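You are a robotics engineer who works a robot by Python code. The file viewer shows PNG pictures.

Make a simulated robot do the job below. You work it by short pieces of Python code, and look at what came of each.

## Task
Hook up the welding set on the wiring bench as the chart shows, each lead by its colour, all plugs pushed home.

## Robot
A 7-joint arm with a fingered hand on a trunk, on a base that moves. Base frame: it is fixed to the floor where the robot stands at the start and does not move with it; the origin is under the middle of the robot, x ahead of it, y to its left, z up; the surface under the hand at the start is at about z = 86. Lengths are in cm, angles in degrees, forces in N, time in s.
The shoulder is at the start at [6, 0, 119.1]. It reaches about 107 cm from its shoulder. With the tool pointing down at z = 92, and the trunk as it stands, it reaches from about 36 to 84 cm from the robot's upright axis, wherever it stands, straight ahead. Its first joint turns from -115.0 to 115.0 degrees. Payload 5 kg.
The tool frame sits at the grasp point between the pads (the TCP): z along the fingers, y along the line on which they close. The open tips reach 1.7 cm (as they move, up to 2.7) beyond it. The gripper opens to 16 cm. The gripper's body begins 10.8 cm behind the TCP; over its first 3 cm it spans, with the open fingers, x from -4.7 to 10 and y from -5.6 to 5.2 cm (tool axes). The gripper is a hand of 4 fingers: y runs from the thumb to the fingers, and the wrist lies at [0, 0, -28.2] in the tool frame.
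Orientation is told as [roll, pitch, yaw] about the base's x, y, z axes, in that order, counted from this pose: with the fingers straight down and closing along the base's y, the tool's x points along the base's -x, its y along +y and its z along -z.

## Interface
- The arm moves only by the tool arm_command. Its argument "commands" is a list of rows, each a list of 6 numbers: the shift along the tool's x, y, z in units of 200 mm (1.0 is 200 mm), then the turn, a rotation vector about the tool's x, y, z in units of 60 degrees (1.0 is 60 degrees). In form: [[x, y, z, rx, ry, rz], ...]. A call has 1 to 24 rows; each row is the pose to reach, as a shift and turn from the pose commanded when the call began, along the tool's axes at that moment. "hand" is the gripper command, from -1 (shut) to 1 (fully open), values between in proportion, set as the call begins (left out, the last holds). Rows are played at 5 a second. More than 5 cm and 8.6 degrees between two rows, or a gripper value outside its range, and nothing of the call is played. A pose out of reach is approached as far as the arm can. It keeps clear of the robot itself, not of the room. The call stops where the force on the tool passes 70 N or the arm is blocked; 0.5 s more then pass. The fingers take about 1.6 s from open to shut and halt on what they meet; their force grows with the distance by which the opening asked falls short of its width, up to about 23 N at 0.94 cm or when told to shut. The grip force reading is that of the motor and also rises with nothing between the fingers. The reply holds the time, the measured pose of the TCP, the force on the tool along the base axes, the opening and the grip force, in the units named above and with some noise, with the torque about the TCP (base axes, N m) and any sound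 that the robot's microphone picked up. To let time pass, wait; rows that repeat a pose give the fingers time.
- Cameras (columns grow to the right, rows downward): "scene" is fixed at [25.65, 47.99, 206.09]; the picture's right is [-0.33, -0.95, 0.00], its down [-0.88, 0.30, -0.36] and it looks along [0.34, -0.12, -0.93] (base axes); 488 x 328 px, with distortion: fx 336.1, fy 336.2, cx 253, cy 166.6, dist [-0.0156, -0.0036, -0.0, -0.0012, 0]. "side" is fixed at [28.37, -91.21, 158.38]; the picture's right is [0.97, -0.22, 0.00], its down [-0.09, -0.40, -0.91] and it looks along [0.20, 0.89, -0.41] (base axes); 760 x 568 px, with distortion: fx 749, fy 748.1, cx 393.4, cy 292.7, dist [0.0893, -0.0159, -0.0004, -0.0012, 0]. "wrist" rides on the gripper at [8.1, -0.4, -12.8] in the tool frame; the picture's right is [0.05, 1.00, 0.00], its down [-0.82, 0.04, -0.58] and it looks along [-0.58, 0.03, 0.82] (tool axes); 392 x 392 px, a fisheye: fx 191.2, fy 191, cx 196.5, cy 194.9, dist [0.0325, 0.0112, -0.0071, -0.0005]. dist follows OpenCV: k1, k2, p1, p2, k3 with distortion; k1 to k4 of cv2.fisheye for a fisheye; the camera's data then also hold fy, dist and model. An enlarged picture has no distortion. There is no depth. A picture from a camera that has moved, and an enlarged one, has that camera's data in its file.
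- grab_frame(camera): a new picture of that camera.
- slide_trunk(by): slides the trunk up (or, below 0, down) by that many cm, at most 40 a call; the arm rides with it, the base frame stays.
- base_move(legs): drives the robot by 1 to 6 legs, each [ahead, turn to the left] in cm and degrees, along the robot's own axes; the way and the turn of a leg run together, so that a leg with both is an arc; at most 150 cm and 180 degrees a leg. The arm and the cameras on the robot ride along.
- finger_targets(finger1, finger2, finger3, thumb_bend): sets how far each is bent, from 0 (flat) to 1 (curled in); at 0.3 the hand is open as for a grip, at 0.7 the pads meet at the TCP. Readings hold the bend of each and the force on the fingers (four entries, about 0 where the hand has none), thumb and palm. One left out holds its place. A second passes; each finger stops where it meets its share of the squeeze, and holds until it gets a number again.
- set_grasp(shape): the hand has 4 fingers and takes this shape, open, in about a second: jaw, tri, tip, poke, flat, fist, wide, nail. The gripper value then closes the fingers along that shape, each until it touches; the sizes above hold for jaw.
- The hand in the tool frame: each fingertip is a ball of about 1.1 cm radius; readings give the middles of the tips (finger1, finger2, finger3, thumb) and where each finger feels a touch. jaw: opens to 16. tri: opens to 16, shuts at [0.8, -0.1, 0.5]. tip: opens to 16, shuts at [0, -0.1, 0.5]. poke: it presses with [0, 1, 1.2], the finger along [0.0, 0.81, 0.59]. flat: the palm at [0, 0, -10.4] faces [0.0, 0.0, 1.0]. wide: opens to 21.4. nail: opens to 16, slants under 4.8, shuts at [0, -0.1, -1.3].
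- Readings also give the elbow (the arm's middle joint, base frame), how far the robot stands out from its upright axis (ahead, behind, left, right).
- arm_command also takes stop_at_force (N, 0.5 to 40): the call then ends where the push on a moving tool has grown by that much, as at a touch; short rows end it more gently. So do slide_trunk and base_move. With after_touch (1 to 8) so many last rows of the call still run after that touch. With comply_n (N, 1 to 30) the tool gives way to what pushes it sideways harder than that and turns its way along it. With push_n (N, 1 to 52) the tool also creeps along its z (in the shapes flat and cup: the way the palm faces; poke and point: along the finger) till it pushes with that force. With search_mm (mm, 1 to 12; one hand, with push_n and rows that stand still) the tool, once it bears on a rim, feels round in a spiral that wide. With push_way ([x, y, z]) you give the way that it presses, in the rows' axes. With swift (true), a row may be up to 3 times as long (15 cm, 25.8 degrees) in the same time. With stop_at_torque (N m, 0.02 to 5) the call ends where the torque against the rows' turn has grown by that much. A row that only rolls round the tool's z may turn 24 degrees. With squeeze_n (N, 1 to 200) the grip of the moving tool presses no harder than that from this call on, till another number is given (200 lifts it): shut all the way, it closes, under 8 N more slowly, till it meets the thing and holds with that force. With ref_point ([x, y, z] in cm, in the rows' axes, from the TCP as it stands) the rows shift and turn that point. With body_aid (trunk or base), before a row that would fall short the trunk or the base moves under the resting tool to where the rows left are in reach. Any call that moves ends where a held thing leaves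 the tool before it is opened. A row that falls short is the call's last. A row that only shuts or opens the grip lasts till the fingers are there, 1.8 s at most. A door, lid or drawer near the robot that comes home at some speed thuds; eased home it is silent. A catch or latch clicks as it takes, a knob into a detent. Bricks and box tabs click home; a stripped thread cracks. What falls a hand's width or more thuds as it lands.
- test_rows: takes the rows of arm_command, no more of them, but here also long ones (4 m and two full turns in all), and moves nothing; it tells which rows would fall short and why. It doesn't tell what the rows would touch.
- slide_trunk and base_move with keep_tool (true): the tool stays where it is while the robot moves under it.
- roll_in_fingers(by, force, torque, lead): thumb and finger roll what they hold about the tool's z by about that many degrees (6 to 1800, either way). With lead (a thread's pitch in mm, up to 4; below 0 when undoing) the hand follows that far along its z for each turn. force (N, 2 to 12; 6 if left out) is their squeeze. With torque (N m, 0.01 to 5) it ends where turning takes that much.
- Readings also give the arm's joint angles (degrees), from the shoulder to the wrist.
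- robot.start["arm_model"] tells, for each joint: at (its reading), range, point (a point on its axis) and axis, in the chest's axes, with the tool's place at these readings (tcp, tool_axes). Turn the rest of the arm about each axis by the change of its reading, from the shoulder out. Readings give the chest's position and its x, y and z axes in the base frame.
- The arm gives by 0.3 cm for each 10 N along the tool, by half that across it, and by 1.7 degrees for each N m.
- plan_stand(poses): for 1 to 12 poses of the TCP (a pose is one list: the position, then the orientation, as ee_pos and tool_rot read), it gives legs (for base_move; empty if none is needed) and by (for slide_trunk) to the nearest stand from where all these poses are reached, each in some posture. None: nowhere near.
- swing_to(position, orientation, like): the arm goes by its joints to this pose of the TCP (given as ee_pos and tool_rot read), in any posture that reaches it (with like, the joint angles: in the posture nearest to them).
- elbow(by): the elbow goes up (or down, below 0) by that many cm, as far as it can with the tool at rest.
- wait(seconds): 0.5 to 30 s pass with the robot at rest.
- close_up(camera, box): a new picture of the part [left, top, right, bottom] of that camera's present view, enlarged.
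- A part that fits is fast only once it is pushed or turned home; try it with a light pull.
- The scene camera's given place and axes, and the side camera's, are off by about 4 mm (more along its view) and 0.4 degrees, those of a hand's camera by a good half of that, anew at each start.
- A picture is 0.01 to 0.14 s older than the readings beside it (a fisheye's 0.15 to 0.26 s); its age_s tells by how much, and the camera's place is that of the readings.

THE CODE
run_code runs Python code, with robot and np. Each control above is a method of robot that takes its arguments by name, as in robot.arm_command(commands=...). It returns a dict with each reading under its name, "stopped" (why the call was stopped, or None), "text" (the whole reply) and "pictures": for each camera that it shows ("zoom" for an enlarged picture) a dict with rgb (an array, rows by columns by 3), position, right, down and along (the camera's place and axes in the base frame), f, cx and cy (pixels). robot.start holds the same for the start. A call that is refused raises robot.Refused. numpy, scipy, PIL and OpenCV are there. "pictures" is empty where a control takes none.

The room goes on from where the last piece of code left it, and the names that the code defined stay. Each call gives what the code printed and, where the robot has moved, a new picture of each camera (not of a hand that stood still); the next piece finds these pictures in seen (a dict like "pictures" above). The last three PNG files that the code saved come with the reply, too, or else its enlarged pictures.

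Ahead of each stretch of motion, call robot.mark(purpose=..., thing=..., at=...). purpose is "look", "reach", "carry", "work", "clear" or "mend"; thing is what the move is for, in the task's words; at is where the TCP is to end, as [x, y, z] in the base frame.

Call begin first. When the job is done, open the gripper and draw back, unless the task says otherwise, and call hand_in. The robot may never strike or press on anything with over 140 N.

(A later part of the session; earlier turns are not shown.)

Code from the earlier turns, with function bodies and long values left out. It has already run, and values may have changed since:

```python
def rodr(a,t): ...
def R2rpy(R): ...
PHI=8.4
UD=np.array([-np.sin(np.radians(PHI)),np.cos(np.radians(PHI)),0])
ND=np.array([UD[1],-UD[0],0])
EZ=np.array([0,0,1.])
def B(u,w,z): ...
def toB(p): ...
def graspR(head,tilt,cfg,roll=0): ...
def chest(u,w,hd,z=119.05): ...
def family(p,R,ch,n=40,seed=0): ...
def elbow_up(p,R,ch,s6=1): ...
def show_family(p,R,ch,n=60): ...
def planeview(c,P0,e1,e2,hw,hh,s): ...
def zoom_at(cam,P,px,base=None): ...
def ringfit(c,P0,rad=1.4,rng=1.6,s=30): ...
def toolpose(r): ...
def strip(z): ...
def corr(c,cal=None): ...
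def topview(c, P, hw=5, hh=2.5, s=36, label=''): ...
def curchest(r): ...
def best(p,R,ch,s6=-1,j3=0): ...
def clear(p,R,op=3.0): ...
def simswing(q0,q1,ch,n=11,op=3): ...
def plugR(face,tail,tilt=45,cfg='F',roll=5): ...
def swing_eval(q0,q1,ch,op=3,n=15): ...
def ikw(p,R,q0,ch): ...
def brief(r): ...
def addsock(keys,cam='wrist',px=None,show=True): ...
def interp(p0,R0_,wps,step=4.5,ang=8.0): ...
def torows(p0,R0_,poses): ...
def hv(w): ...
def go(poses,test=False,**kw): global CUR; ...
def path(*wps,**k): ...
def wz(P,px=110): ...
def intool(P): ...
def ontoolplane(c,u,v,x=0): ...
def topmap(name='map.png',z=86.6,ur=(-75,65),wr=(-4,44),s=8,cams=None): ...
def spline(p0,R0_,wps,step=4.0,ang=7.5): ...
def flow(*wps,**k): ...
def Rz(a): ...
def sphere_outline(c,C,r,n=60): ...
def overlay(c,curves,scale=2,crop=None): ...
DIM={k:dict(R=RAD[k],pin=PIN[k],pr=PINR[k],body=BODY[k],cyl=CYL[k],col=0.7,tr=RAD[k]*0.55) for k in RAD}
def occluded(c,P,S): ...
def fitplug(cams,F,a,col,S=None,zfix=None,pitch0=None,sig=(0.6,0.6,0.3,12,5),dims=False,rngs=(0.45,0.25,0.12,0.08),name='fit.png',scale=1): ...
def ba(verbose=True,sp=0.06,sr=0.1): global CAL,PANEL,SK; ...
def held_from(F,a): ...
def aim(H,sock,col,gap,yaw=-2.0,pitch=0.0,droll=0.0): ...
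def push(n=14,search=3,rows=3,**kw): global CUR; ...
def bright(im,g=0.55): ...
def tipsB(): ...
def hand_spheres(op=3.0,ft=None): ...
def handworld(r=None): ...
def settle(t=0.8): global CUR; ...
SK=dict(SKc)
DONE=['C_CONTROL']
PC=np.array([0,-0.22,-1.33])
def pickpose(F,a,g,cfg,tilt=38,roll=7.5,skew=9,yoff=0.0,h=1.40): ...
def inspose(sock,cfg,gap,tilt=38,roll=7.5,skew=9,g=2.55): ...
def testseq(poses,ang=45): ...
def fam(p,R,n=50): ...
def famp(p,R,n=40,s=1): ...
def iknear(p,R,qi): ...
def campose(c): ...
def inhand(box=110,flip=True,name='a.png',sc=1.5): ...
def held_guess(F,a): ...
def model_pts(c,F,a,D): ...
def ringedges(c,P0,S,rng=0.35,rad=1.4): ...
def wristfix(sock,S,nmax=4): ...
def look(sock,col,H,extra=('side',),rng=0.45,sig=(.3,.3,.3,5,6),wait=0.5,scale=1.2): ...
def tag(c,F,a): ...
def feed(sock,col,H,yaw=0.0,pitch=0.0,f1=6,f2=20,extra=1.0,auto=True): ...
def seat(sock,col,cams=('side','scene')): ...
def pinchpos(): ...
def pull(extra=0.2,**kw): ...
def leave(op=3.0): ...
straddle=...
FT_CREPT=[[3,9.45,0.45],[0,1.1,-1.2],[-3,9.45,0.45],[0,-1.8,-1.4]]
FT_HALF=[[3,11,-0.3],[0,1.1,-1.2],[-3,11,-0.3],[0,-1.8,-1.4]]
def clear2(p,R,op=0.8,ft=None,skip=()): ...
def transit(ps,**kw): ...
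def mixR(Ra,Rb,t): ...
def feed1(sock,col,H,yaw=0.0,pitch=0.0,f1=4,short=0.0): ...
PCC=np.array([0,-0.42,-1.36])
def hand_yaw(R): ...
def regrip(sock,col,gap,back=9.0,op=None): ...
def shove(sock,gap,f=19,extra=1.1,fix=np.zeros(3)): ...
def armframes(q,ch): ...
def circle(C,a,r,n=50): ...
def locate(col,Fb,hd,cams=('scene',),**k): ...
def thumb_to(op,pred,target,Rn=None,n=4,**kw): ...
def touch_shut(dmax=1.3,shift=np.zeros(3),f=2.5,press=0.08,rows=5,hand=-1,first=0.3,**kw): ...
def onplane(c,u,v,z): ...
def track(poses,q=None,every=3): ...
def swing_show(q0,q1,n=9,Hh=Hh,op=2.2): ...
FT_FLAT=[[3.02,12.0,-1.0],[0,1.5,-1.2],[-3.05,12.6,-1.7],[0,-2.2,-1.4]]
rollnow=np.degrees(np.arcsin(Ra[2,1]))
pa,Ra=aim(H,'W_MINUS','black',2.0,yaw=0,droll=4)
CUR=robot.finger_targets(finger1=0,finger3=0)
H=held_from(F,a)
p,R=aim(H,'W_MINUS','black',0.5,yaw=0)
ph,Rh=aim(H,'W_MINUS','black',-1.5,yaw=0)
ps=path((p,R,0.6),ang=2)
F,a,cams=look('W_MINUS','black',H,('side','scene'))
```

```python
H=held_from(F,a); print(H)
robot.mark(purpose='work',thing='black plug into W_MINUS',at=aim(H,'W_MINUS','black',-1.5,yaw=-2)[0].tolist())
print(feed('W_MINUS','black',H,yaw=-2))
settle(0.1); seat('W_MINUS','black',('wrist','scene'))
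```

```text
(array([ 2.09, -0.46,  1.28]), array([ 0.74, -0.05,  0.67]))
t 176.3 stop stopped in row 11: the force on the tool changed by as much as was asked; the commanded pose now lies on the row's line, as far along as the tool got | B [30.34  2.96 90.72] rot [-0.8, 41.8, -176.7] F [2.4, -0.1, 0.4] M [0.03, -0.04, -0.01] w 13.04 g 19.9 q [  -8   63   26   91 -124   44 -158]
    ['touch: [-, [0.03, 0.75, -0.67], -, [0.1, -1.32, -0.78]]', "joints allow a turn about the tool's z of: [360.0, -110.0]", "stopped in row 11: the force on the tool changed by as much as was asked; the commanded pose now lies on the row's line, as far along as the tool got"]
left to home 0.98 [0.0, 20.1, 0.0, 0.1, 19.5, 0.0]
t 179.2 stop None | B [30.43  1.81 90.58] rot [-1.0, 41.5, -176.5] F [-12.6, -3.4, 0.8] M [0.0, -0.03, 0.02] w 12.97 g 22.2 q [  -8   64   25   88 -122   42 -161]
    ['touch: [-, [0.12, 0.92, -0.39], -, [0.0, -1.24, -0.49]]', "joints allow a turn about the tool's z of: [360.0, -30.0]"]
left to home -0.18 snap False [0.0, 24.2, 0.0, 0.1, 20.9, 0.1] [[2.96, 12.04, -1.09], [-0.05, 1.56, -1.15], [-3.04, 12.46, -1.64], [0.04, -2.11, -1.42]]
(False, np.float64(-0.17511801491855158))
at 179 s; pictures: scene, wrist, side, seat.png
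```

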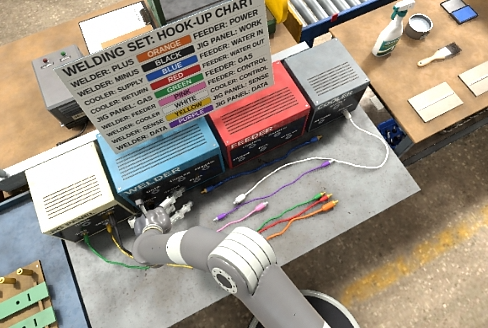

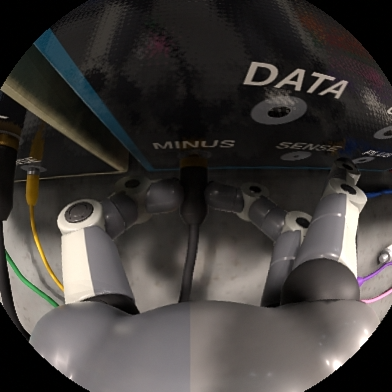

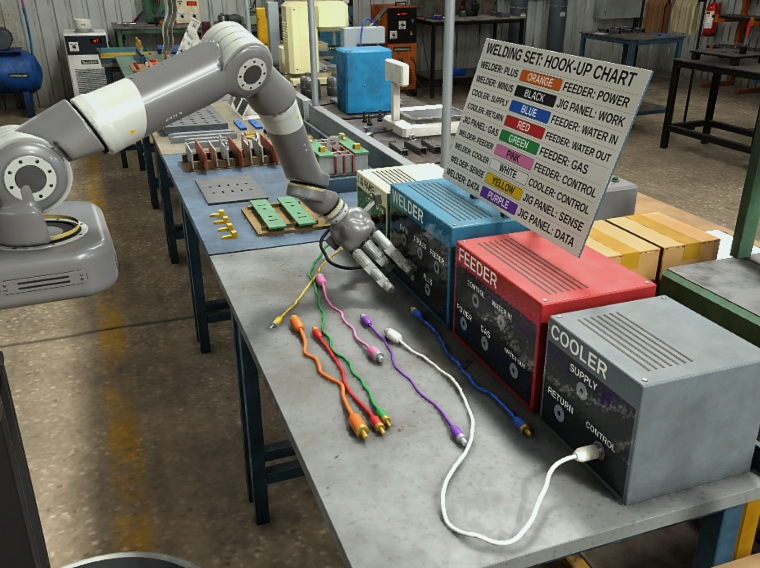

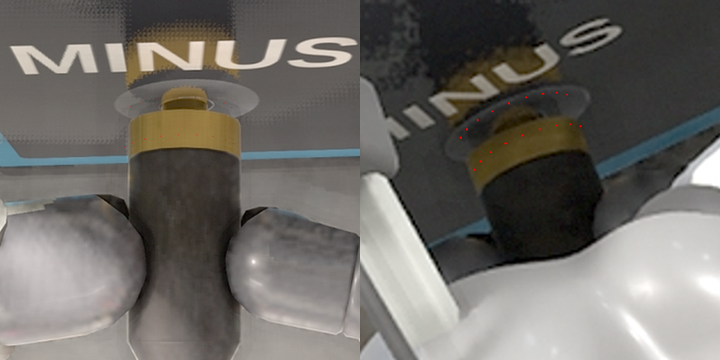

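```python
p,R=toolpose(CUR); Hs=(R.T@(SK['W_MINUS']-ND*0.55-p),R.T@ND)
F,a,cams=look('W_MINUS','black',Hs,('scene','side'),wait=0.2)
print(toB(F)-toB(SK['W_MINUS']),CUR['contact_force'])
```

```text
rings [('W_DATA', 50), ('W_COOLER', 48)] fix [-0.14  0.22  0.04  0.14  0.03 -0.11] rms 0.015
black face B [30.6  -0.05 90.85] head -2.4 pitch -0.6 sd [0.01 0.01 0.03 0.27 0.63] n [43, 43, 19] {}
tip - socket (u,w,z) [-0.03 -1.09 -0.16]
[ 0.04  0.41 -0.14] [-12.6, -3.4, 0.8]
at 179 s; pictures: fit.png
```

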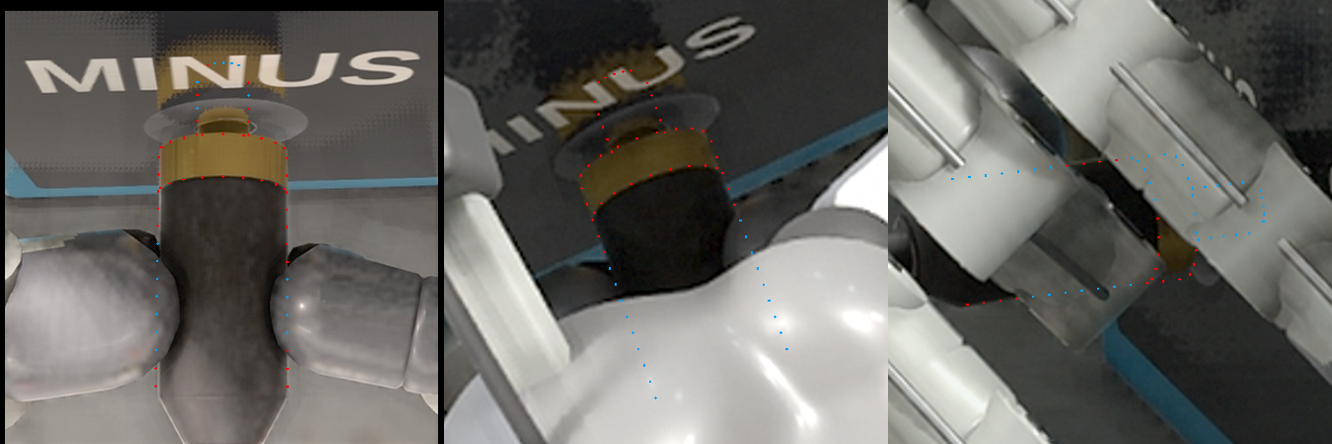

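```python
def regrip(sock,col,gap,back=9.0,op=None):
    D=DIM[col]; p,R=toolpose(CUR); ax=np.cross(R[:,1],ND); ax/=np.linalg.norm(ax); Rn=rodr(ax,-np.radians(back-hand_yaw(R)))@R
    un=0.04*max(0,-np.array(CUR['contact_force'])@ND)      # the arm is sprung back by the push
    c=SK[sock]-ND*(gap+D['cyl']+0.35); pn=c-Rn@PCC-ND*un; p0=p-ND*un; d=pn-p0; dn=ND*(d@ND)
    ps=[(p0,R)]*2+interp(p0,R,[(p0+dn*0.6+(d-dn)*0.35,mixR(R,Rn,0.5),0.7),(pn,Rn,0.7)],ang=3)
    print('home clearance',clear2(pn+ND*(gap+0.15+un),Rn,0.7,FT_CREPT),round(hand_yaw(Rn),1))
    go(ps,hand=hv(op or 2*D['R']+1.1)); settle(0.3); print('pinch - axis',toB(toolpose(CUR)[0]+toolpose(CUR)[1]@PCC)-toB(SK[sock]))
robot.mark(purpose='work',thing='black plug into W_MINUS',at=(SK['W_MINUS']-ND*3.6).tolist())
regrip('W_MINUS','black',0.42,back=7)
zw=inhand(flip=False)
```

```text
home clearance {'table': 0.46, 'panel': 0.95, 'plug': (4.3, 'J_WORK'), 'cord': (4.5, 'J_WORK')} 7.0
t 180.9 stop None | B [30.1   3.66 89.93] rot [-0.4, 41.4, -178.9] F [0.0, 0.1, 0.8] M [0.02, -0.04, 0.0] w 3.28 g 0.1 q [ -10   63   24   91 -123   46 -157]
    ["joints allow a turn about the tool's z of: [360.0, -120.0]"]
pinch - axis [-0.02  4.93 -0.13]
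at 181 s; pictures: scene, wrist, side, a.png
```

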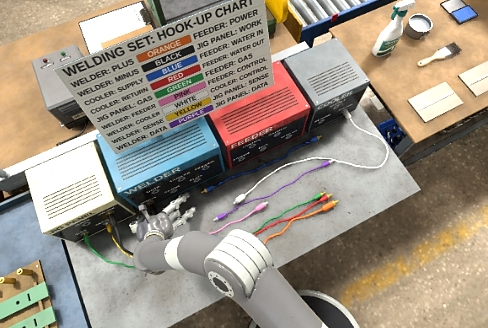

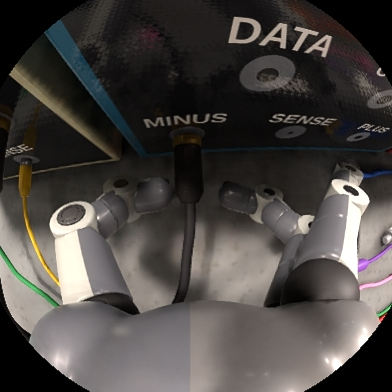

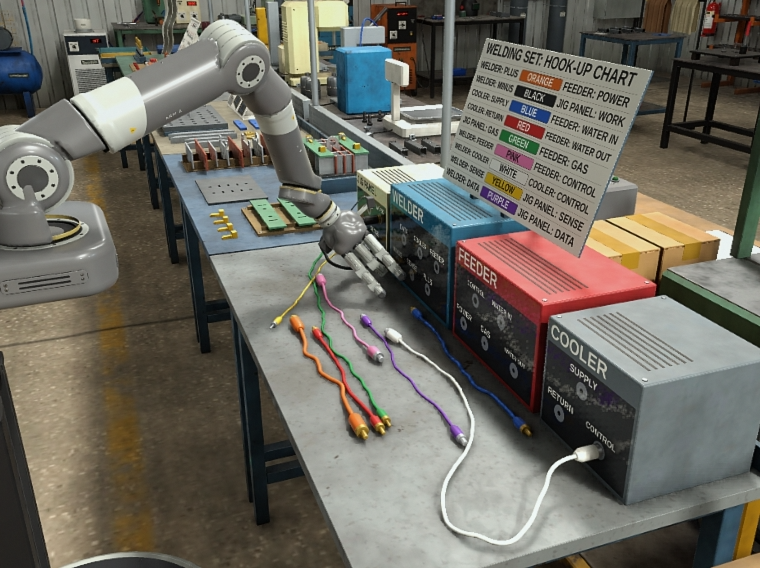

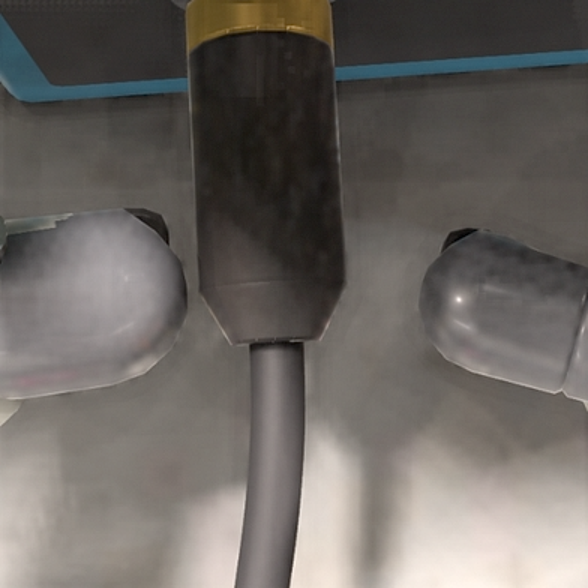

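```python
s=shove('W_MINUS',0.42,f=22,extra=1.3,fix=UD*0.22+EZ*0.15-ND*0.12); print(s)
settle(0.1); seat('W_MINUS','black',('wrist','scene'))
```

```text
t 184.2 stop stopped in row 13: the force on the tool changed by as much as was asked; the commanded pose now lies on the row's line, as far along as the tool got | B [30.23  3.26 90.12] rot [-0.6, 41.4, -178.8] F [-5.8, -2.3, 1.4] M [0.03, -0.02, 0.05] w 1.46 g 23.1 q [  -9   63   25   90 -122   45 -159]
    ['touch: [-, [0.33, 0.77, -0.95], -, [0.41, -1.38, -0.73]]', "joints allow a turn about the tool's z of: [360.0, -30.0]", 'heard: snap', "stopped in row 13: the force on the tool changed by as much as was asked; the commanded pose now lies on the row's line, as far along as the tool got"]
went [ 0.22 -0.36  0.27] [0.0, 19.5, 0.0, 0.0, 17.6, 0.0] [0.27, 0.73, 0.25, 0.55]
True
at 184 s; pictures: scene, wrist, side, seat.png
```

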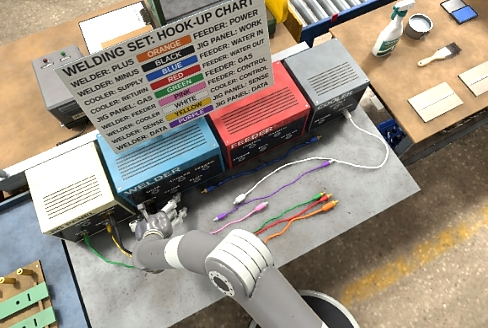

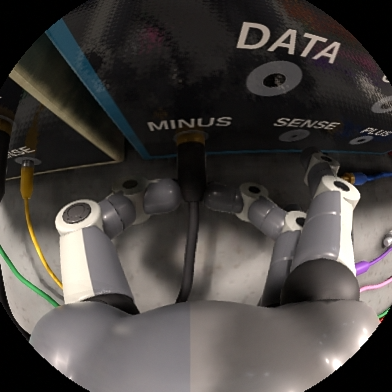

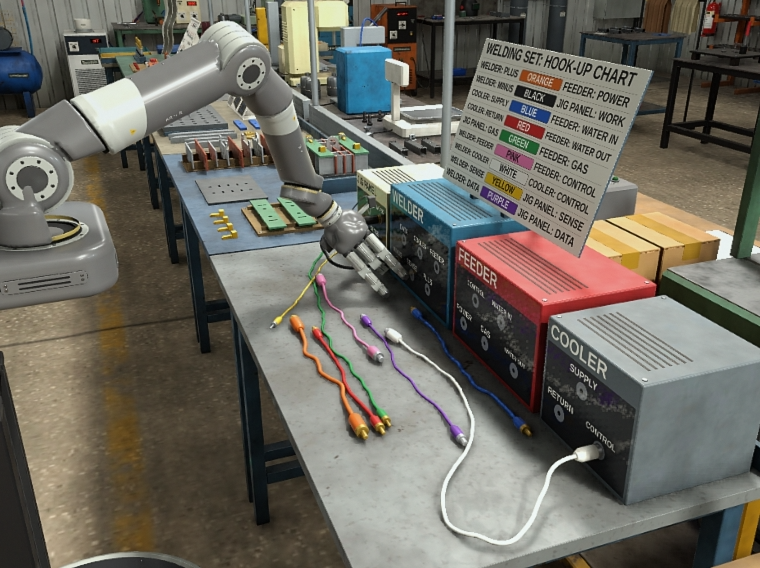

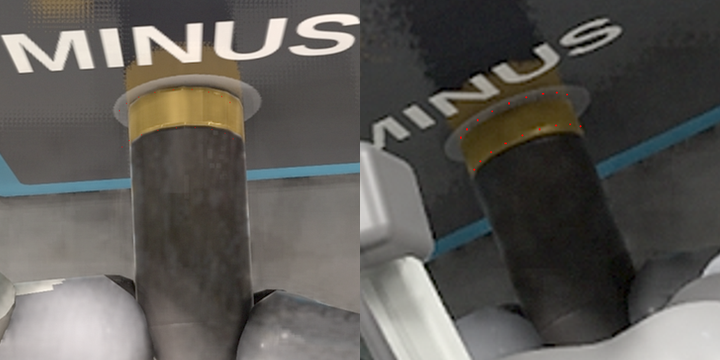

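```python
robot.mark(purpose='work',thing='light pull on black plug',at=(toolpose(CUR)[0]-ND*0.5).tolist())
pull(0.35); DONE.append('W_MINUS')
F,a=locate('yellow',(16.0,33.2),-120,cams=('side',))
ch=curchest(CUR)
pp,Rp=pickpose(F,a,2.4,'F',tilt=40,roll=2,skew=0); print(toB(pp),clear2(pp,Rp,2.6))
for rl in (0,4,8):
    pi,Ri=inspose('W_SENSE','F',0,tilt=40,roll=rl,skew=3,g=2.4); print(rl,clear2(pi-ND*0.5,Ri,1.2,FT_FLAT))
    print(testseq([(pp+EZ*4,Rp),(pp,Rp),(pp+EZ*6,Rp),(pi-ND*4,Ri),(pi,Ri)],ang=20))
    track(interp(*toolpose(CUR),[(pp+EZ*4,Rp),(pp,Rp),(pp+EZ*6,Rp),(pi-ND*4,Ri),(pi,Ri)],step=2,ang=4),every=16)
```

```text
t 185.1 stop None | B [30.27  3.35 90.09] rot [-0.6, 41.2, -179.2] F [3.8, 0.8, 0.2] M [-0.01, 0.07, 0.04] w 1.34 g 22.8 q [  -9   63   25   90 -122   46 -158]
    ['mean force: [3.94, 0.77, 0.07]', 'touch: [-, [0.32, 0.69, -0.77], -, [0.46, -1.37, -0.71]]', "joints allow a turn about the tool's z of: [360.0, -30.0]"]
pull: went [0.11 0.2  0.14] [0.0, 15.2, 0.0, 0.1, 17.6, 0.0] [0.27, 0.73, 0.26, 0.55]
yellow face B [16.31 33.55 86.63] head -127.2 pitch 0.2 sd [0.01 0.05 0.02 0.55 0.49] n [61] {}
[17.69 32.82 86.43] {'table': -0.56, 'panel': 15.25, 'plug': (9, ''), 'cord': (9, '')}
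0 {'table': 2.8, 'panel': -0.12, 'plug': (1.9, 'W_MINUS'), 'cord': (2.7, 'W_MINUS')}
('every row is in reach\n', 17)
0 [29.87  4.3  90.1 ] [ -10   63   25   91 -120   49 -157] 0.0
16 [23.38 19.51 90.27] [ -17   65   27   85  -92   88 -143] 0.0
32 [17.69 32.82 86.43] [  -4   69   32   88  -71   93 -112] 0.0
48 [19.16 21.56 91.68] [ -12   61   29   93  -91   87 -139] 0.0
64 [20.96  7.71 90.75] [  -3   57   24  104 -126   48 -149] 0.0
69 [21.29  1.11 90.58] [   0   60   22   95 -128   35 -156] 0.0
4 {'table': 3.7, 'panel': -0.12, 'plug': (1.5, 'W_MINUS'), 'cord': (2.2, 'W_MINUS')}
('every row is in reach\n', 17)
0 [29.87  4.3  90.1 ] [ -10   63   25   91 -120   49 -157] 0.0
16 [23.38 19.51 90.27] [ -17   65   27   85  -92   88 -143] 0.0
32 [17.69 32.82 86.43] [  -4   69   32   88  -71   93 -112] 0.0
48 [19.13 21.56 91.68] [ -13   62   28   91  -91   89 -142] 0.0
64 [20.89  7.71 90.77] [  -5   57   24  102 -123   51 -155] 0.0
69 [21.22  1.11 90.6 ] [  -2   60   22   94 -124   38 -163] 0.0
8 {'table': 4.01, 'panel': -0.14, 'plug': (1.2, 'W_MINUS'), 'cord': (1.8, 'W_MINUS')}
('every row is in reach\n', 17)
0 [29.87  4.3  90.1 ] [ -10   63   25   91 -120   49 -157] 0.0
16 [23.38 19.51 90.27] [ -17   65   27   85  -92   88 -143] 0.0
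32 [17.69 32.82 86.43] [  -4   69   32   88  -71   93 -112] 0.0
48 [19.1  21.56 91.69] [ -14   63   27   89  -91   91 -145] 0.0
64 [20.83  7.71 90.79] [  -6   58   23  100 -120   54 -160] 0.0
69 [21.15  1.12 90.62] [  -3   61   22   92 -121   42 -169] 0.0
at 185 s; pictures: scene, wrist, side, fit.png
```

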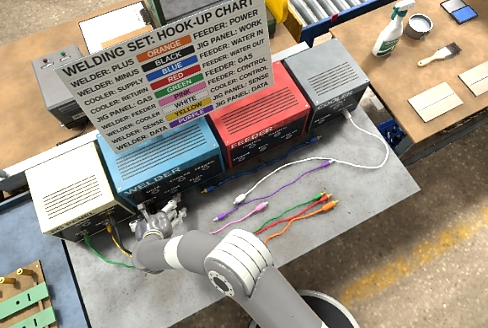

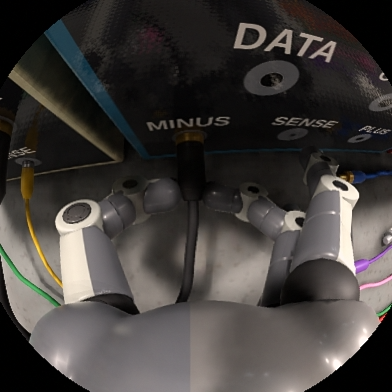

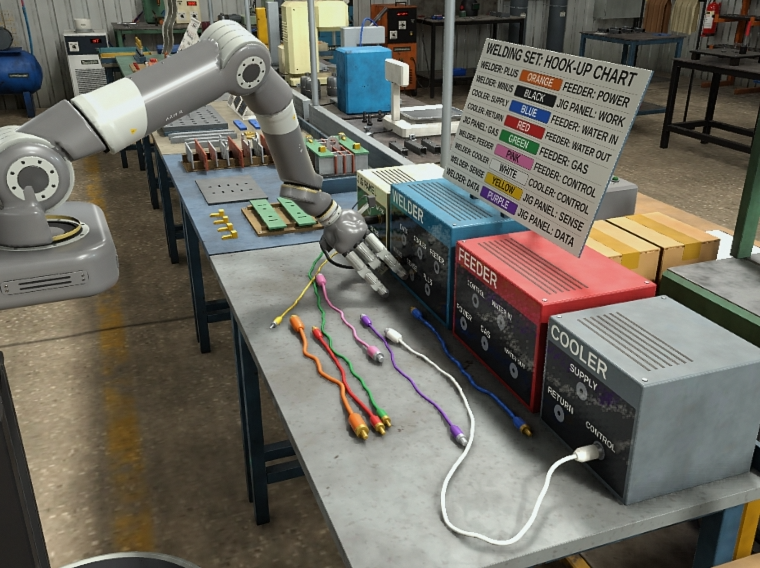

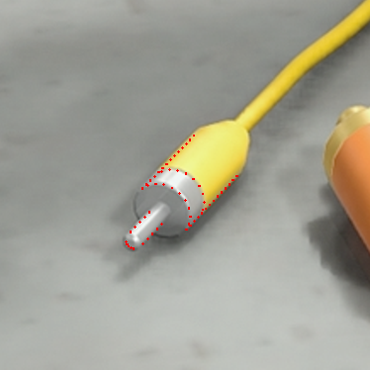

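```python
p,R=toolpose(CUR)
Rp=graspR(PHI-112,39,'F',6.5); c=B(20.6,30.6,90.8); hov=c-Rp@PC
hold,wp=leave()
robot.mark(purpose='clear',thing='black plug in W_MINUS',at=wp[0][0].tolist())
go(hold+interp(p,R,[(*wp[0],1.6)]),hand=hv(2.5))
robot.mark(purpose='reach',thing='second yellow plug',at=hov.tolist())
ps=flow(wp[1],(B(23.5,22,98),mixR(R,Rp,0.6)),(hov,Rp)); print([clear2(*q,2.5)['cord'] for q in ps])
transit(ps); settle(0.3)
Fo,ao=locate('orange',(16.4,29.0),90,cams=('side','wrist'))
import shutil; shutil.copy('fit.png','b.png')
F,a=locate('yellow',(16.3,33.5),-127,cams=('side','wrist'))
```

```text
t 187.6 stop None | B [30.18  5.48 92.71] rot [-0.7, 41.3, -179.3] F [-1.1, -0.8, 0.4] M [0.02, 0.01, 0.01] w 2.51 g 0.1 q [ -10   58   25   96 -121   46 -157]
    ["joints allow a turn about the tool's z of: [360.0, -120.0]"]
[(3.9, 'J_WORK'), (5.2, 'J_WORK'), (5.9, 'J_WORK'), (6.7, 'J_WORK'), (7.5, 'J_WORK'), (8.4, 'J_WORK'), (8.8, 'W_MINUS'), (9, ''), (9, ''), (9, ''), (9, ''), (9, ''), (9, ''), (9, ''), (9, ''), (9, '')]
t 191.5 stop None | B [19.97 31.2  89.73] rot [8.0, 38.8, 81.4] F [-0.5, 0.3, -0.2] M [0.02, 0.0, 0.05] w 2.51 g 0.1 q [ -10   65   28   87  -70   94 -127]
    ["joints allow a turn about the tool's z of: [360.0, -40.0]"]
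orange face B [16.24 28.98 87.14] head 90.1 pitch 2.1 sd [0.01 0.01 0.01 0.17 0.39] n [57, 61] {}
yellow face B [16.12 33.52 86.79] head -126.1 pitch 1.7 sd [0.01 0.01 0.01 0.32 0.52] n [61, 61] {}
at 191 s; pictures: scene, wrist, side, b.png, fit.png
```

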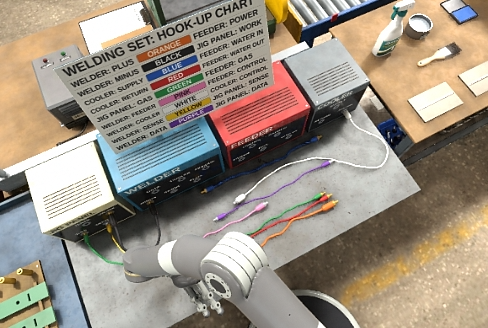

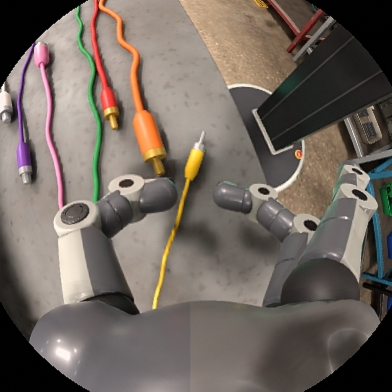

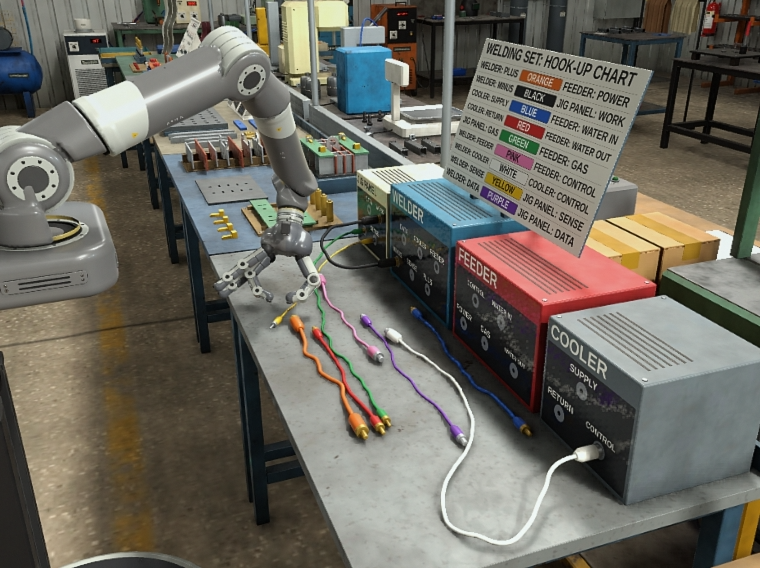

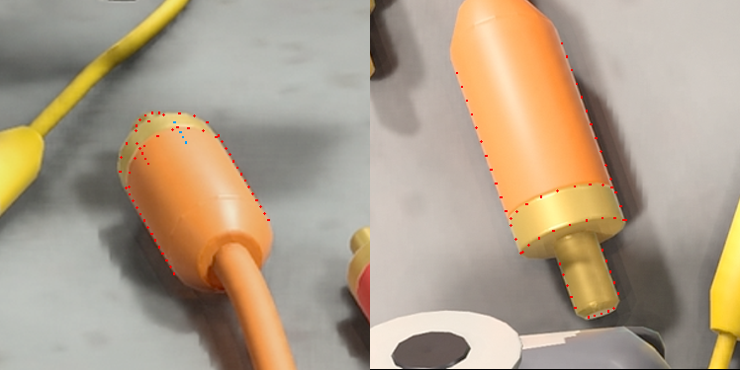

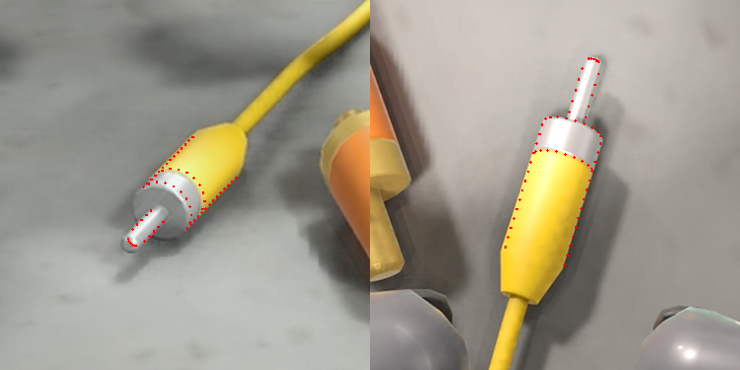

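```python
a0=a.copy(); a0[2]=0; a0/=np.linalg.norm(a0)
pp,Rp=pickpose(F,a0,2.55,'F',tilt=39,roll=6.5,skew=-5,yoff=-0.45); pp=pp+EZ*0.25
pl=pp-a0*3.1
print(toB(pl+Rp@np.array([0,-2.65,-1.39])),toB(pp+Rp@np.array([0,-2.65,-1.39])),clear2(pl,Rp,2.5))
robot.mark(purpose='reach',thing='second yellow plug',at=pp.tolist())
go(path((pl+EZ*1.2,Rp,1.2),(pl-a0*0.0+EZ*0.1,Rp,0.6),(pl+a0*0.5,Rp,0.5),(pp,Rp,0.5),ang=4),stop_at_force=5)
settle(0.3); print(tipsB())
F,a=locate('yellow',toB(F)[:2],-126,cams=('side','wrist'))
straddle(F,a,'yellow')
```

```text
[19.7  28.48 87.64] [17.19 30.31 87.64] {'table': 0.23, 'panel': 14.02, 'plug': (9, ''), 'cord': (9, '')}
t 194.6 stop None | B [17.84 32.78 86.93] rot [7.7, 38.4, 72.5] F [-0.5, 0.2, 0.7] M [-0.02, -0.01, 0.01] w 2.47 g 0.0 q [  -6   67   29   89  -68   90 -119]
    ['touch: [-, -, -, [0.64, -3.33, -0.45]]', "joints allow a turn about the tool's z of: [360.0, -50.0]"]
[[22.94 44.12 91.32]
 [19.63 34.49 88.02]
 [27.1  42.08 87.52]
 [17.24 30.37 87.67]]
yellow face B [15.98 33.65 86.78] head -127.0 pitch 0.3 sd [0.01 0.01 0.01 0.26 0.39] n [61, 61] {}
at 195 s; pictures: scene, wrist, side, fit.png, a.png
```

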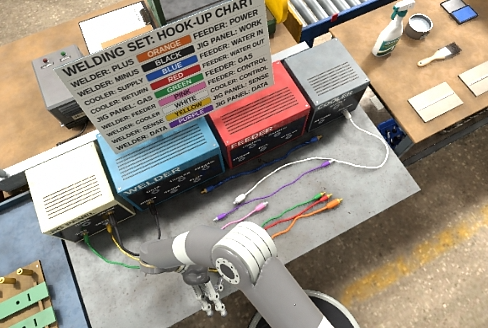

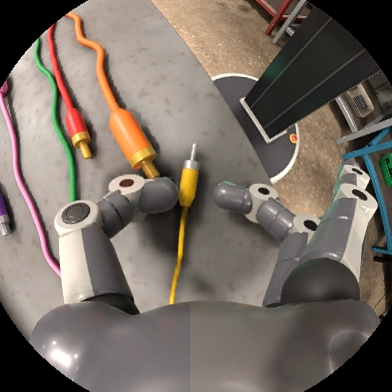

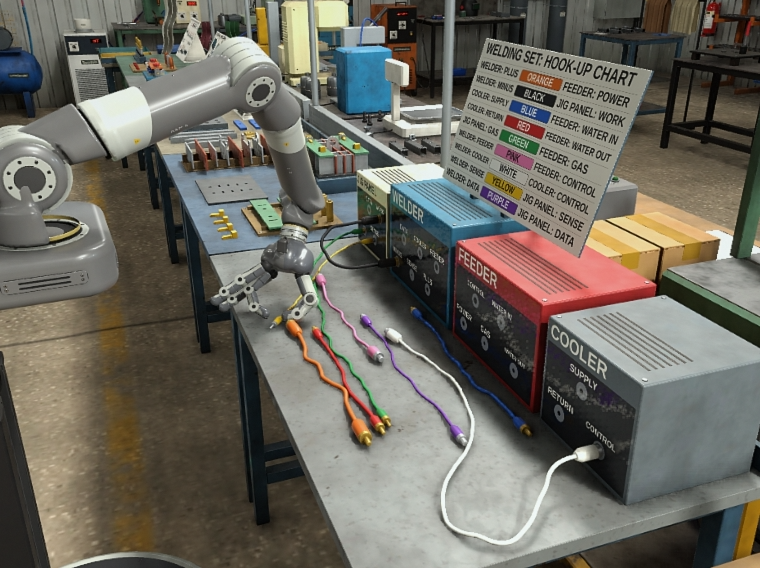

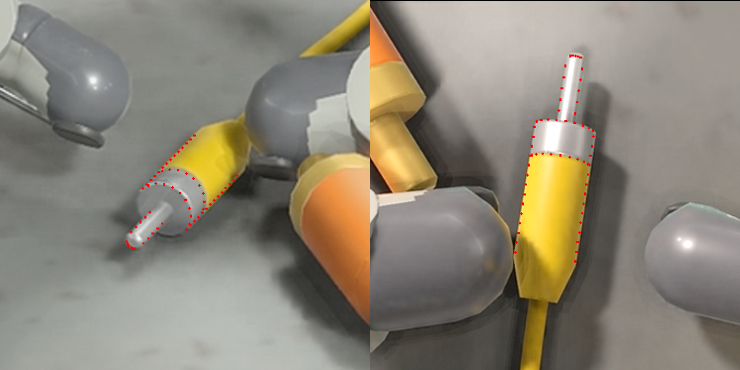

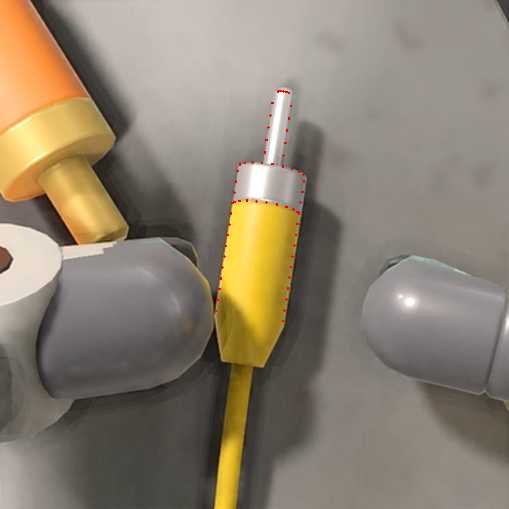

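```python
p,R=toolpose(CUR); yh=R[:,1].copy(); yh[2]=0; yh/=np.linalg.norm(yh); a0=a.copy(); a0[2]=0
touch_shut(dmax=0.9,shift=a0*0.2-yh*0.25,first=0.1)
zw=inhand(flip=False)
```

```text
t 195.8 stop stopped in row 3: the force on the tool changed by as much as was asked; the commanded pose now lies on the row's line, as far along as the tool got | B [17.61 32.83 86.52] rot [7.7, 38.4, 72.4] F [-0.4, -0.2, 0.3] M [-0.01, 0.02, -0.01] w 2.46 g 0.1 q [  -6   68   29   89  -68   90 -119]
    ['touch: [-, -, -, [-0.59, -2.7, -0.35]]', "joints allow a turn about the tool's z of: [360.0, -50.0]", "stopped in row 3: the force on the tool changed by as much as was asked; the commanded pose now lies on the row's line, as far along as the tool got"]
[90.93 87.68 87.13 87.36] [0.0, 0.0, 0.0, 0.1, 0.7, 0.1]
t 198.3 stop None | B [17.74 32.84 86.46] rot [8.4, 38.4, 72.9] F [-2.4, 0.6, 2.3] M [0.17, 0.21, 0.07] w 0.46 g 22.9 q [  -6   68   29   89  -68   90 -120]
    ['mean force: [-0.73, 0.63, 1.45]', 'touch: [-, [0.12, 0.44, -0.36], [-3.56, 9.48, -0.81], [-0.18, -0.85, -0.3]]', "joints allow a turn about the tool's z of: [360.0, -50.0]"]
[[3.0, 9.63, 0.26], [0.04, 1.01, -1.17], [-3.04, 10.49, 0.0], [0.05, -1.76, -1.37]] [0.0, 14.9, 3.5, 0.0, 14.6, 0.0] [0.25, 0.74, 0.18, 0.59]
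[[18.8  33.25 87.51]
 [17.48 30.81 87.35]]
at 198 s; pictures: scene, wrist, side, a.png
```

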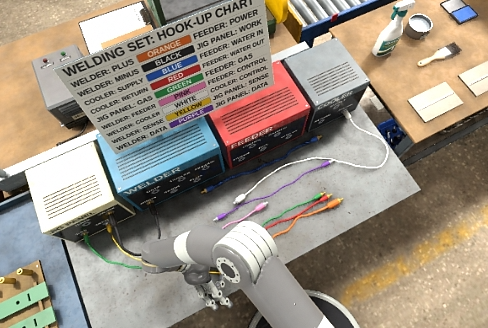

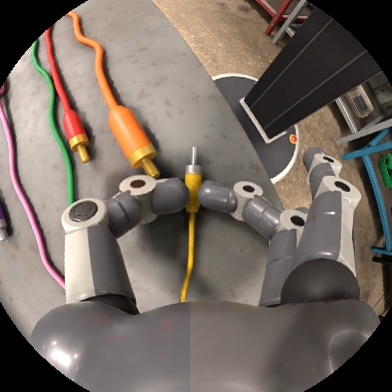

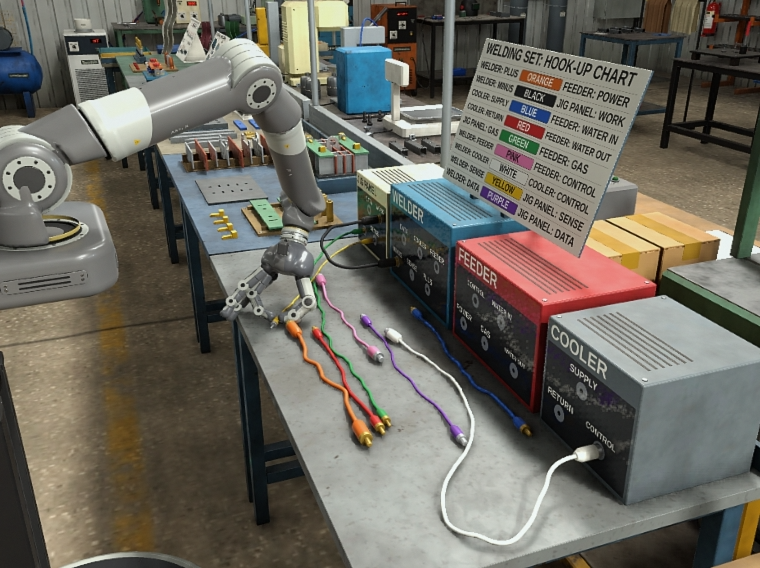

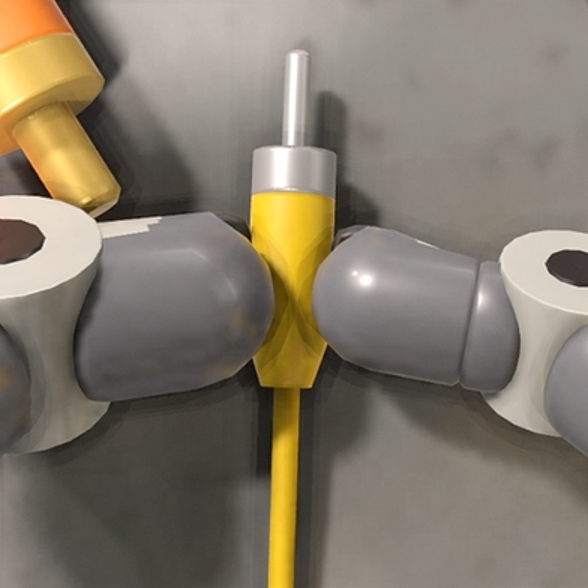

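```python
p,R=toolpose(CUR); H=(np.array([1.95,-0.35,0.85]),np.array([0.783,0,0.622])); print(held_guess(F,a))
H=held_guess(F,a); H=(np.array([H[0][0],-0.33,H[0][2]]),np.array([H[1][0],-0.01,H[1][2]])); H=(H[0],H[1]/np.linalg.norm(H[1]))
def rolled(H,sock,col,gap,roll,yaw=0):
    """aim with an absolute roll (deg, + lifts spare fingers)"""
    best=min(np.arange(-90,90,0.5),key=lambda d:abs(np.degrees(np.arcsin(aim(H,sock,col,gap,yaw=yaw,droll=d)[1][2,1]))-roll))
    return aim(H,sock,col,gap,yaw=yaw,droll=best)
def aim_abs(H,sock,col,gap,roll,cfg,yaw=0.0):
    a=H[1]; t=Rz(yaw-0.08)@ND; y=np.array([0,1.,0]); y=y-a*(y@a); y/=np.linalg.norm(y)
    side=np.cross(EZ,t)*(-1 if cfg=='F' else 1); yw=side*np.cos(np.radians(roll))+EZ*np.sin(np.radians(roll))
    Rn=np.stack([t,yw,np.cross(t,yw)],1)@np.stack([a,y,np.cross(a,y)],1).T
    return SK[sock]-ND*gap-Rn@(H[0]+H[1]*DIM[col]['pin']),Rn
pa,Ra=aim_abs(H,'W_SENSE','yellow',2.2,3,'F',yaw=-2); print(toB(pa),R2rpy(Ra))
ps=path((p+EZ*1.0,R,0.8))+spline(p+EZ*1.0,R,[(p+EZ*5+ND*1,mixR(R,Ra,0.06)),(B(21,21,94),mixR(R,Ra,0.6)),(pa-ND*2.5+EZ*0.7,Ra),(pa,Ra)],step=3,ang=7)
print(len(ps),[min(clear2(*q,1.2,FT_CREPT)[k] if k in('table','panel') else clear2(*q,1.2,FT_CREPT)[k][0] for q in ps[3:]) for k in ('table','panel','plug','cord')])
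robot.mark(purpose='carry',thing='yellow plug to W_SENSE',at=pa.tolist())
if transit(ps):
    CUR=robot.finger_targets(finger1=0,finger3=0); print(CUR['fingertips'],CUR['finger forces'])
    F,a,cams=look('W_SENSE','yellow',H,('side','scene'),wait=0.2)
```

```text
(array([ 1.59, -0.04,  0.7 ]), array([0.77, 0.11, 0.63]))
[21.34  4.94 90.56] [   3.86   38.99 -171.83]
21 [1.7, 2.08, 2.8, 2.4]
t 203.1 stop None | B [21.25  4.78 90.8 ] rot [4.6, 39.0, -171.6] F [-0.2, -0.3, -0.4] M [0.03, 0.0, 0.01] w 0.17 g 10.5 q [  -3   57   21  100 -126   38 -157]
    ['touch: [-, [0.04, 0.38, -0.17], -, [-0.12, -0.94, -0.12]]', "joints allow a turn about the tool's z of: [360.0, -100.0]"]
[[2.98, 12.17, -1.26], [0.02, 1.11, -1.11], [-2.97, 12.09, -1.2], [-0.05, -1.78, -1.48]] [0.0, 9.6, 0.0, 0.1, 9.4, 0.1]
rings [('W_SENSE', 33), ('W_COOLER', 59), ('W_DATA', 62), ('W_PLUS', 43)] fix [-0.14  0.09  0.09 -0.09 -0.12 -0.04] rms 0.012
yellow face B [21.54  3.16 91.04] head -3.9 pitch 5.8 sd [0.01 0.01 0.01 0.45 0.53] n [54, 20, 45] {}
tip - socket (u,w,z) [-0.12  2.12  0.19]
at 204 s; pictures: scene, wrist, side, fit.png
```

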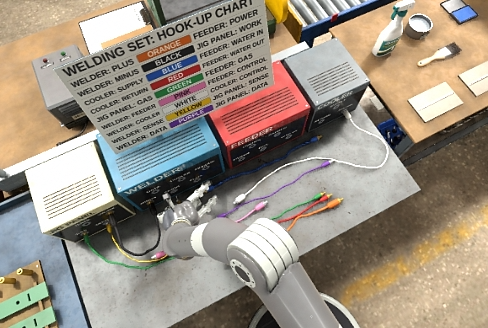

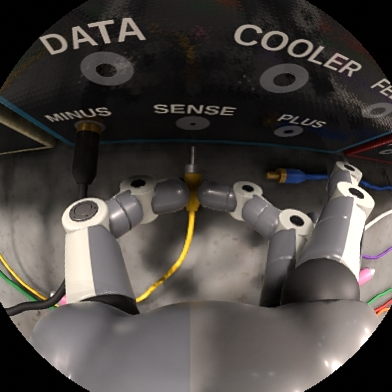

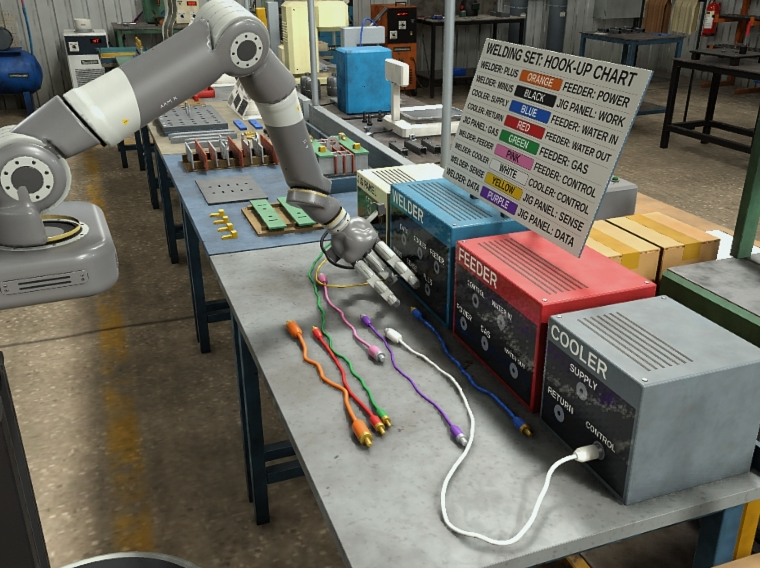

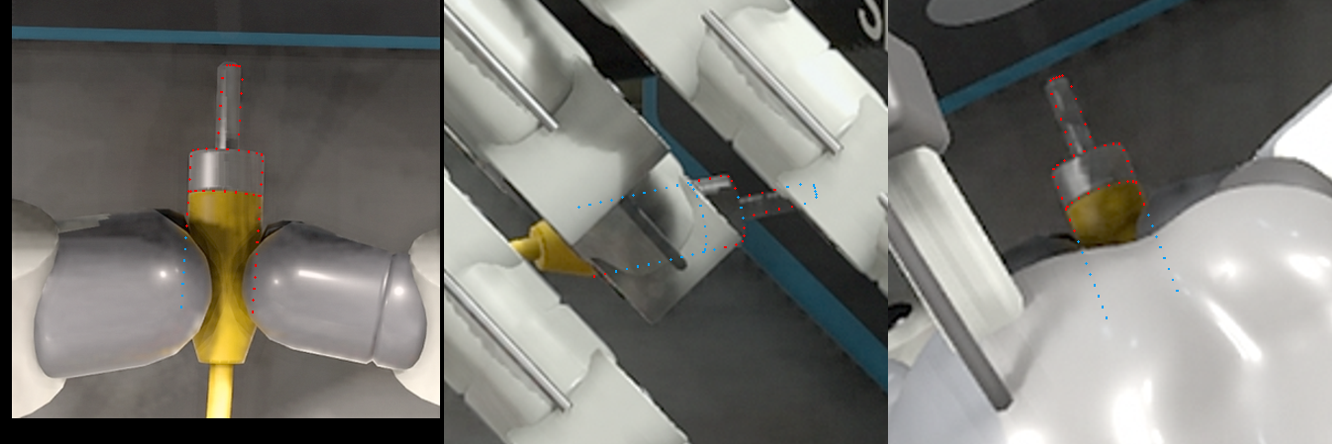

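```python
H=held_from(F,a); print(H)
FT=CUR['fingertips']
p,R=aim(H,'W_SENSE','yellow',0.5,yaw=-3.5,pitch=1.5); ph,Rh=aim(H,'W_SENSE','yellow',-0.9,yaw=-3.5,pitch=1.5); print(clear2(ph,Rh,0.3,FT),hand_yaw(Rh))
ps=path((p,R,0.6),ang=2); print(go(ps+[(ph,Rh),(ph+ND,Rh)],test=True)[:100])
go(ps)
F,a,cams=look('W_SENSE','yellow',H,('side','scene'))
```

```text
(array([ 1.32, -0.49,  0.74]), array([0.83, 0.02, 0.55]))
{'table': 3.79, 'panel': -0.26, 'plug': (2.1, 'W_MINUS'), 'cord': (2.9, 'W_MINUS')} 2.2657192703882907
every row is in reach
fingertips at the last pose, as now bent (base frame): [[70.4, 51.6, 94.2], [6
t 205.2 stop None | B [21.32  3.26 90.78] rot [4.3, 34.8, -171.6] F [-0.8, 0.3, -0.8] M [0.02, 0.0, -0.02] w 12.78 g 9.5 q [  -5   57   17   95 -109   31 -169]
    ['touch: [-, [-0.08, 0.38, -0.21], -, [-0.13, -0.96, -0.28]]', "joints allow a turn about the tool's z of: [360.0, -10.0]"]
rings [('W_SENSE', 33), ('W_COOLER', 50), ('W_DATA', 60), ('W_PLUS', 47)] fix [-0.06  0.07  0.06  0.07 -0.05  0.05] rms 0.01
yellow face B [21.63  1.52 90.87] head -4.0 pitch 4.2 sd [0.01 0.01 0.02 0.38 0.58] n [53, 31, 25] {}
tip - socket (u,w,z) [-0.03  0.47 -0.02]
at 206 s; pictures: scene, wrist, side, fit.png
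```

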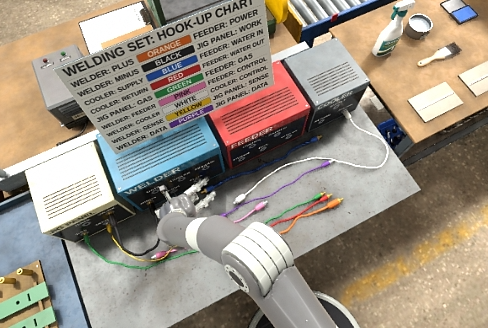

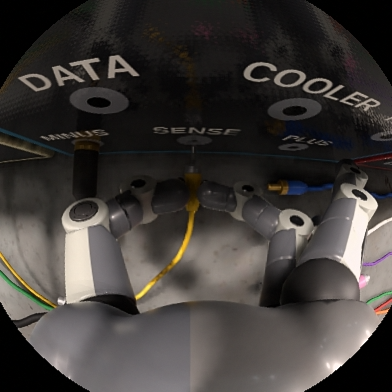

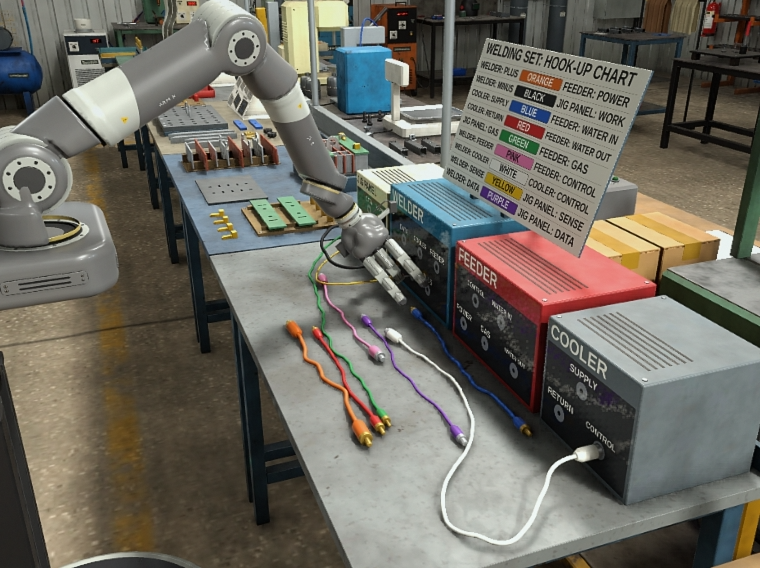

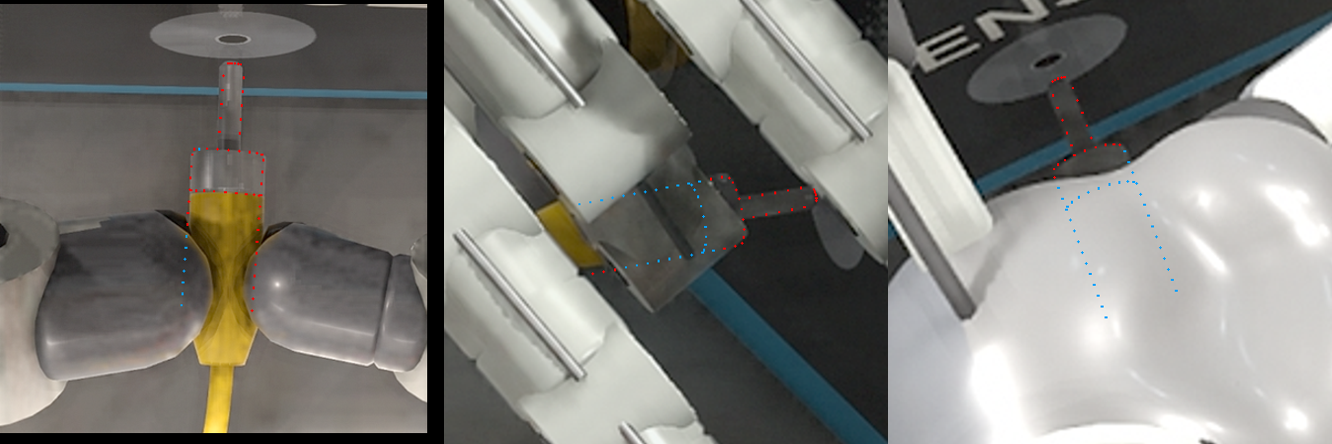

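```python
H=held_from(F,a); print(H)
robot.mark(purpose='work',thing='yellow plug into W_SENSE',at=aim(H,'W_SENSE','yellow',-1.5,yaw=-4,pitch=3)[0].tolist())
left=feed1('W_SENSE','yellow',H,yaw=-4,pitch=3.0,f1=4,short=0.3)
F,a,cams=look('W_SENSE','yellow',H,('side','scene'),wait=0.2); print(toB(F)-toB(SK['W_SENSE']),CUR['finger forces'],CUR['contact_force'])
```

```text
(array([ 1.39, -0.39,  0.82]), array([0.86, 0.03, 0.51]))
t 207.4 stop stopped in row 5: the force on the tool changed by as much as was asked; the commanded pose now lies on the row's line, as far along as the tool got | B [21.44  2.78 90.8 ] rot [4.2, 33.7, -171.7] F [0.1, -0.5, 0.1] M [-0.03, 0.02, -0.04] w 12.77 g 9.2 q [ -10   56   10   93  -99   25 -172]
    ['touch: [-, [-0.09, 0.36, -0.15], -, [-0.07, -0.88, -0.12]]', "joints allow a turn about the tool's z of: [360.0, 0.0]", "stopped in row 5: the force on the tool changed by as much as was asked; the commanded pose now lies on the row's line, as far along as the tool got"]
left to home 1.61 [0.0, 9.6, 0.0, 0.0, 9.4, 0.0]
rings [('W_SENSE', 47), ('W_COOLER', 51), ('W_DATA', 57), ('W_PLUS', 66)] fix [ 0.08 -0.04  0.07  0.02 -0.13  0.04] rms 0.01
yellow face B [21.54  1.07 90.8 ] head -1.0 pitch 10.8 sd [0.01 0.01 0.01 0.49 0.57] n [50, 32, 16] {}
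tip - socket (u,w,z) [-0.05  0.05  0.09]
[-0.02  1.52 -0.19] [0.0, 9.6, 0.0, 0.0, 9.4, 0.0] [0.1, -0.5, 0.1]
at 207 s; pictures: scene, wrist, side, fit.png
```

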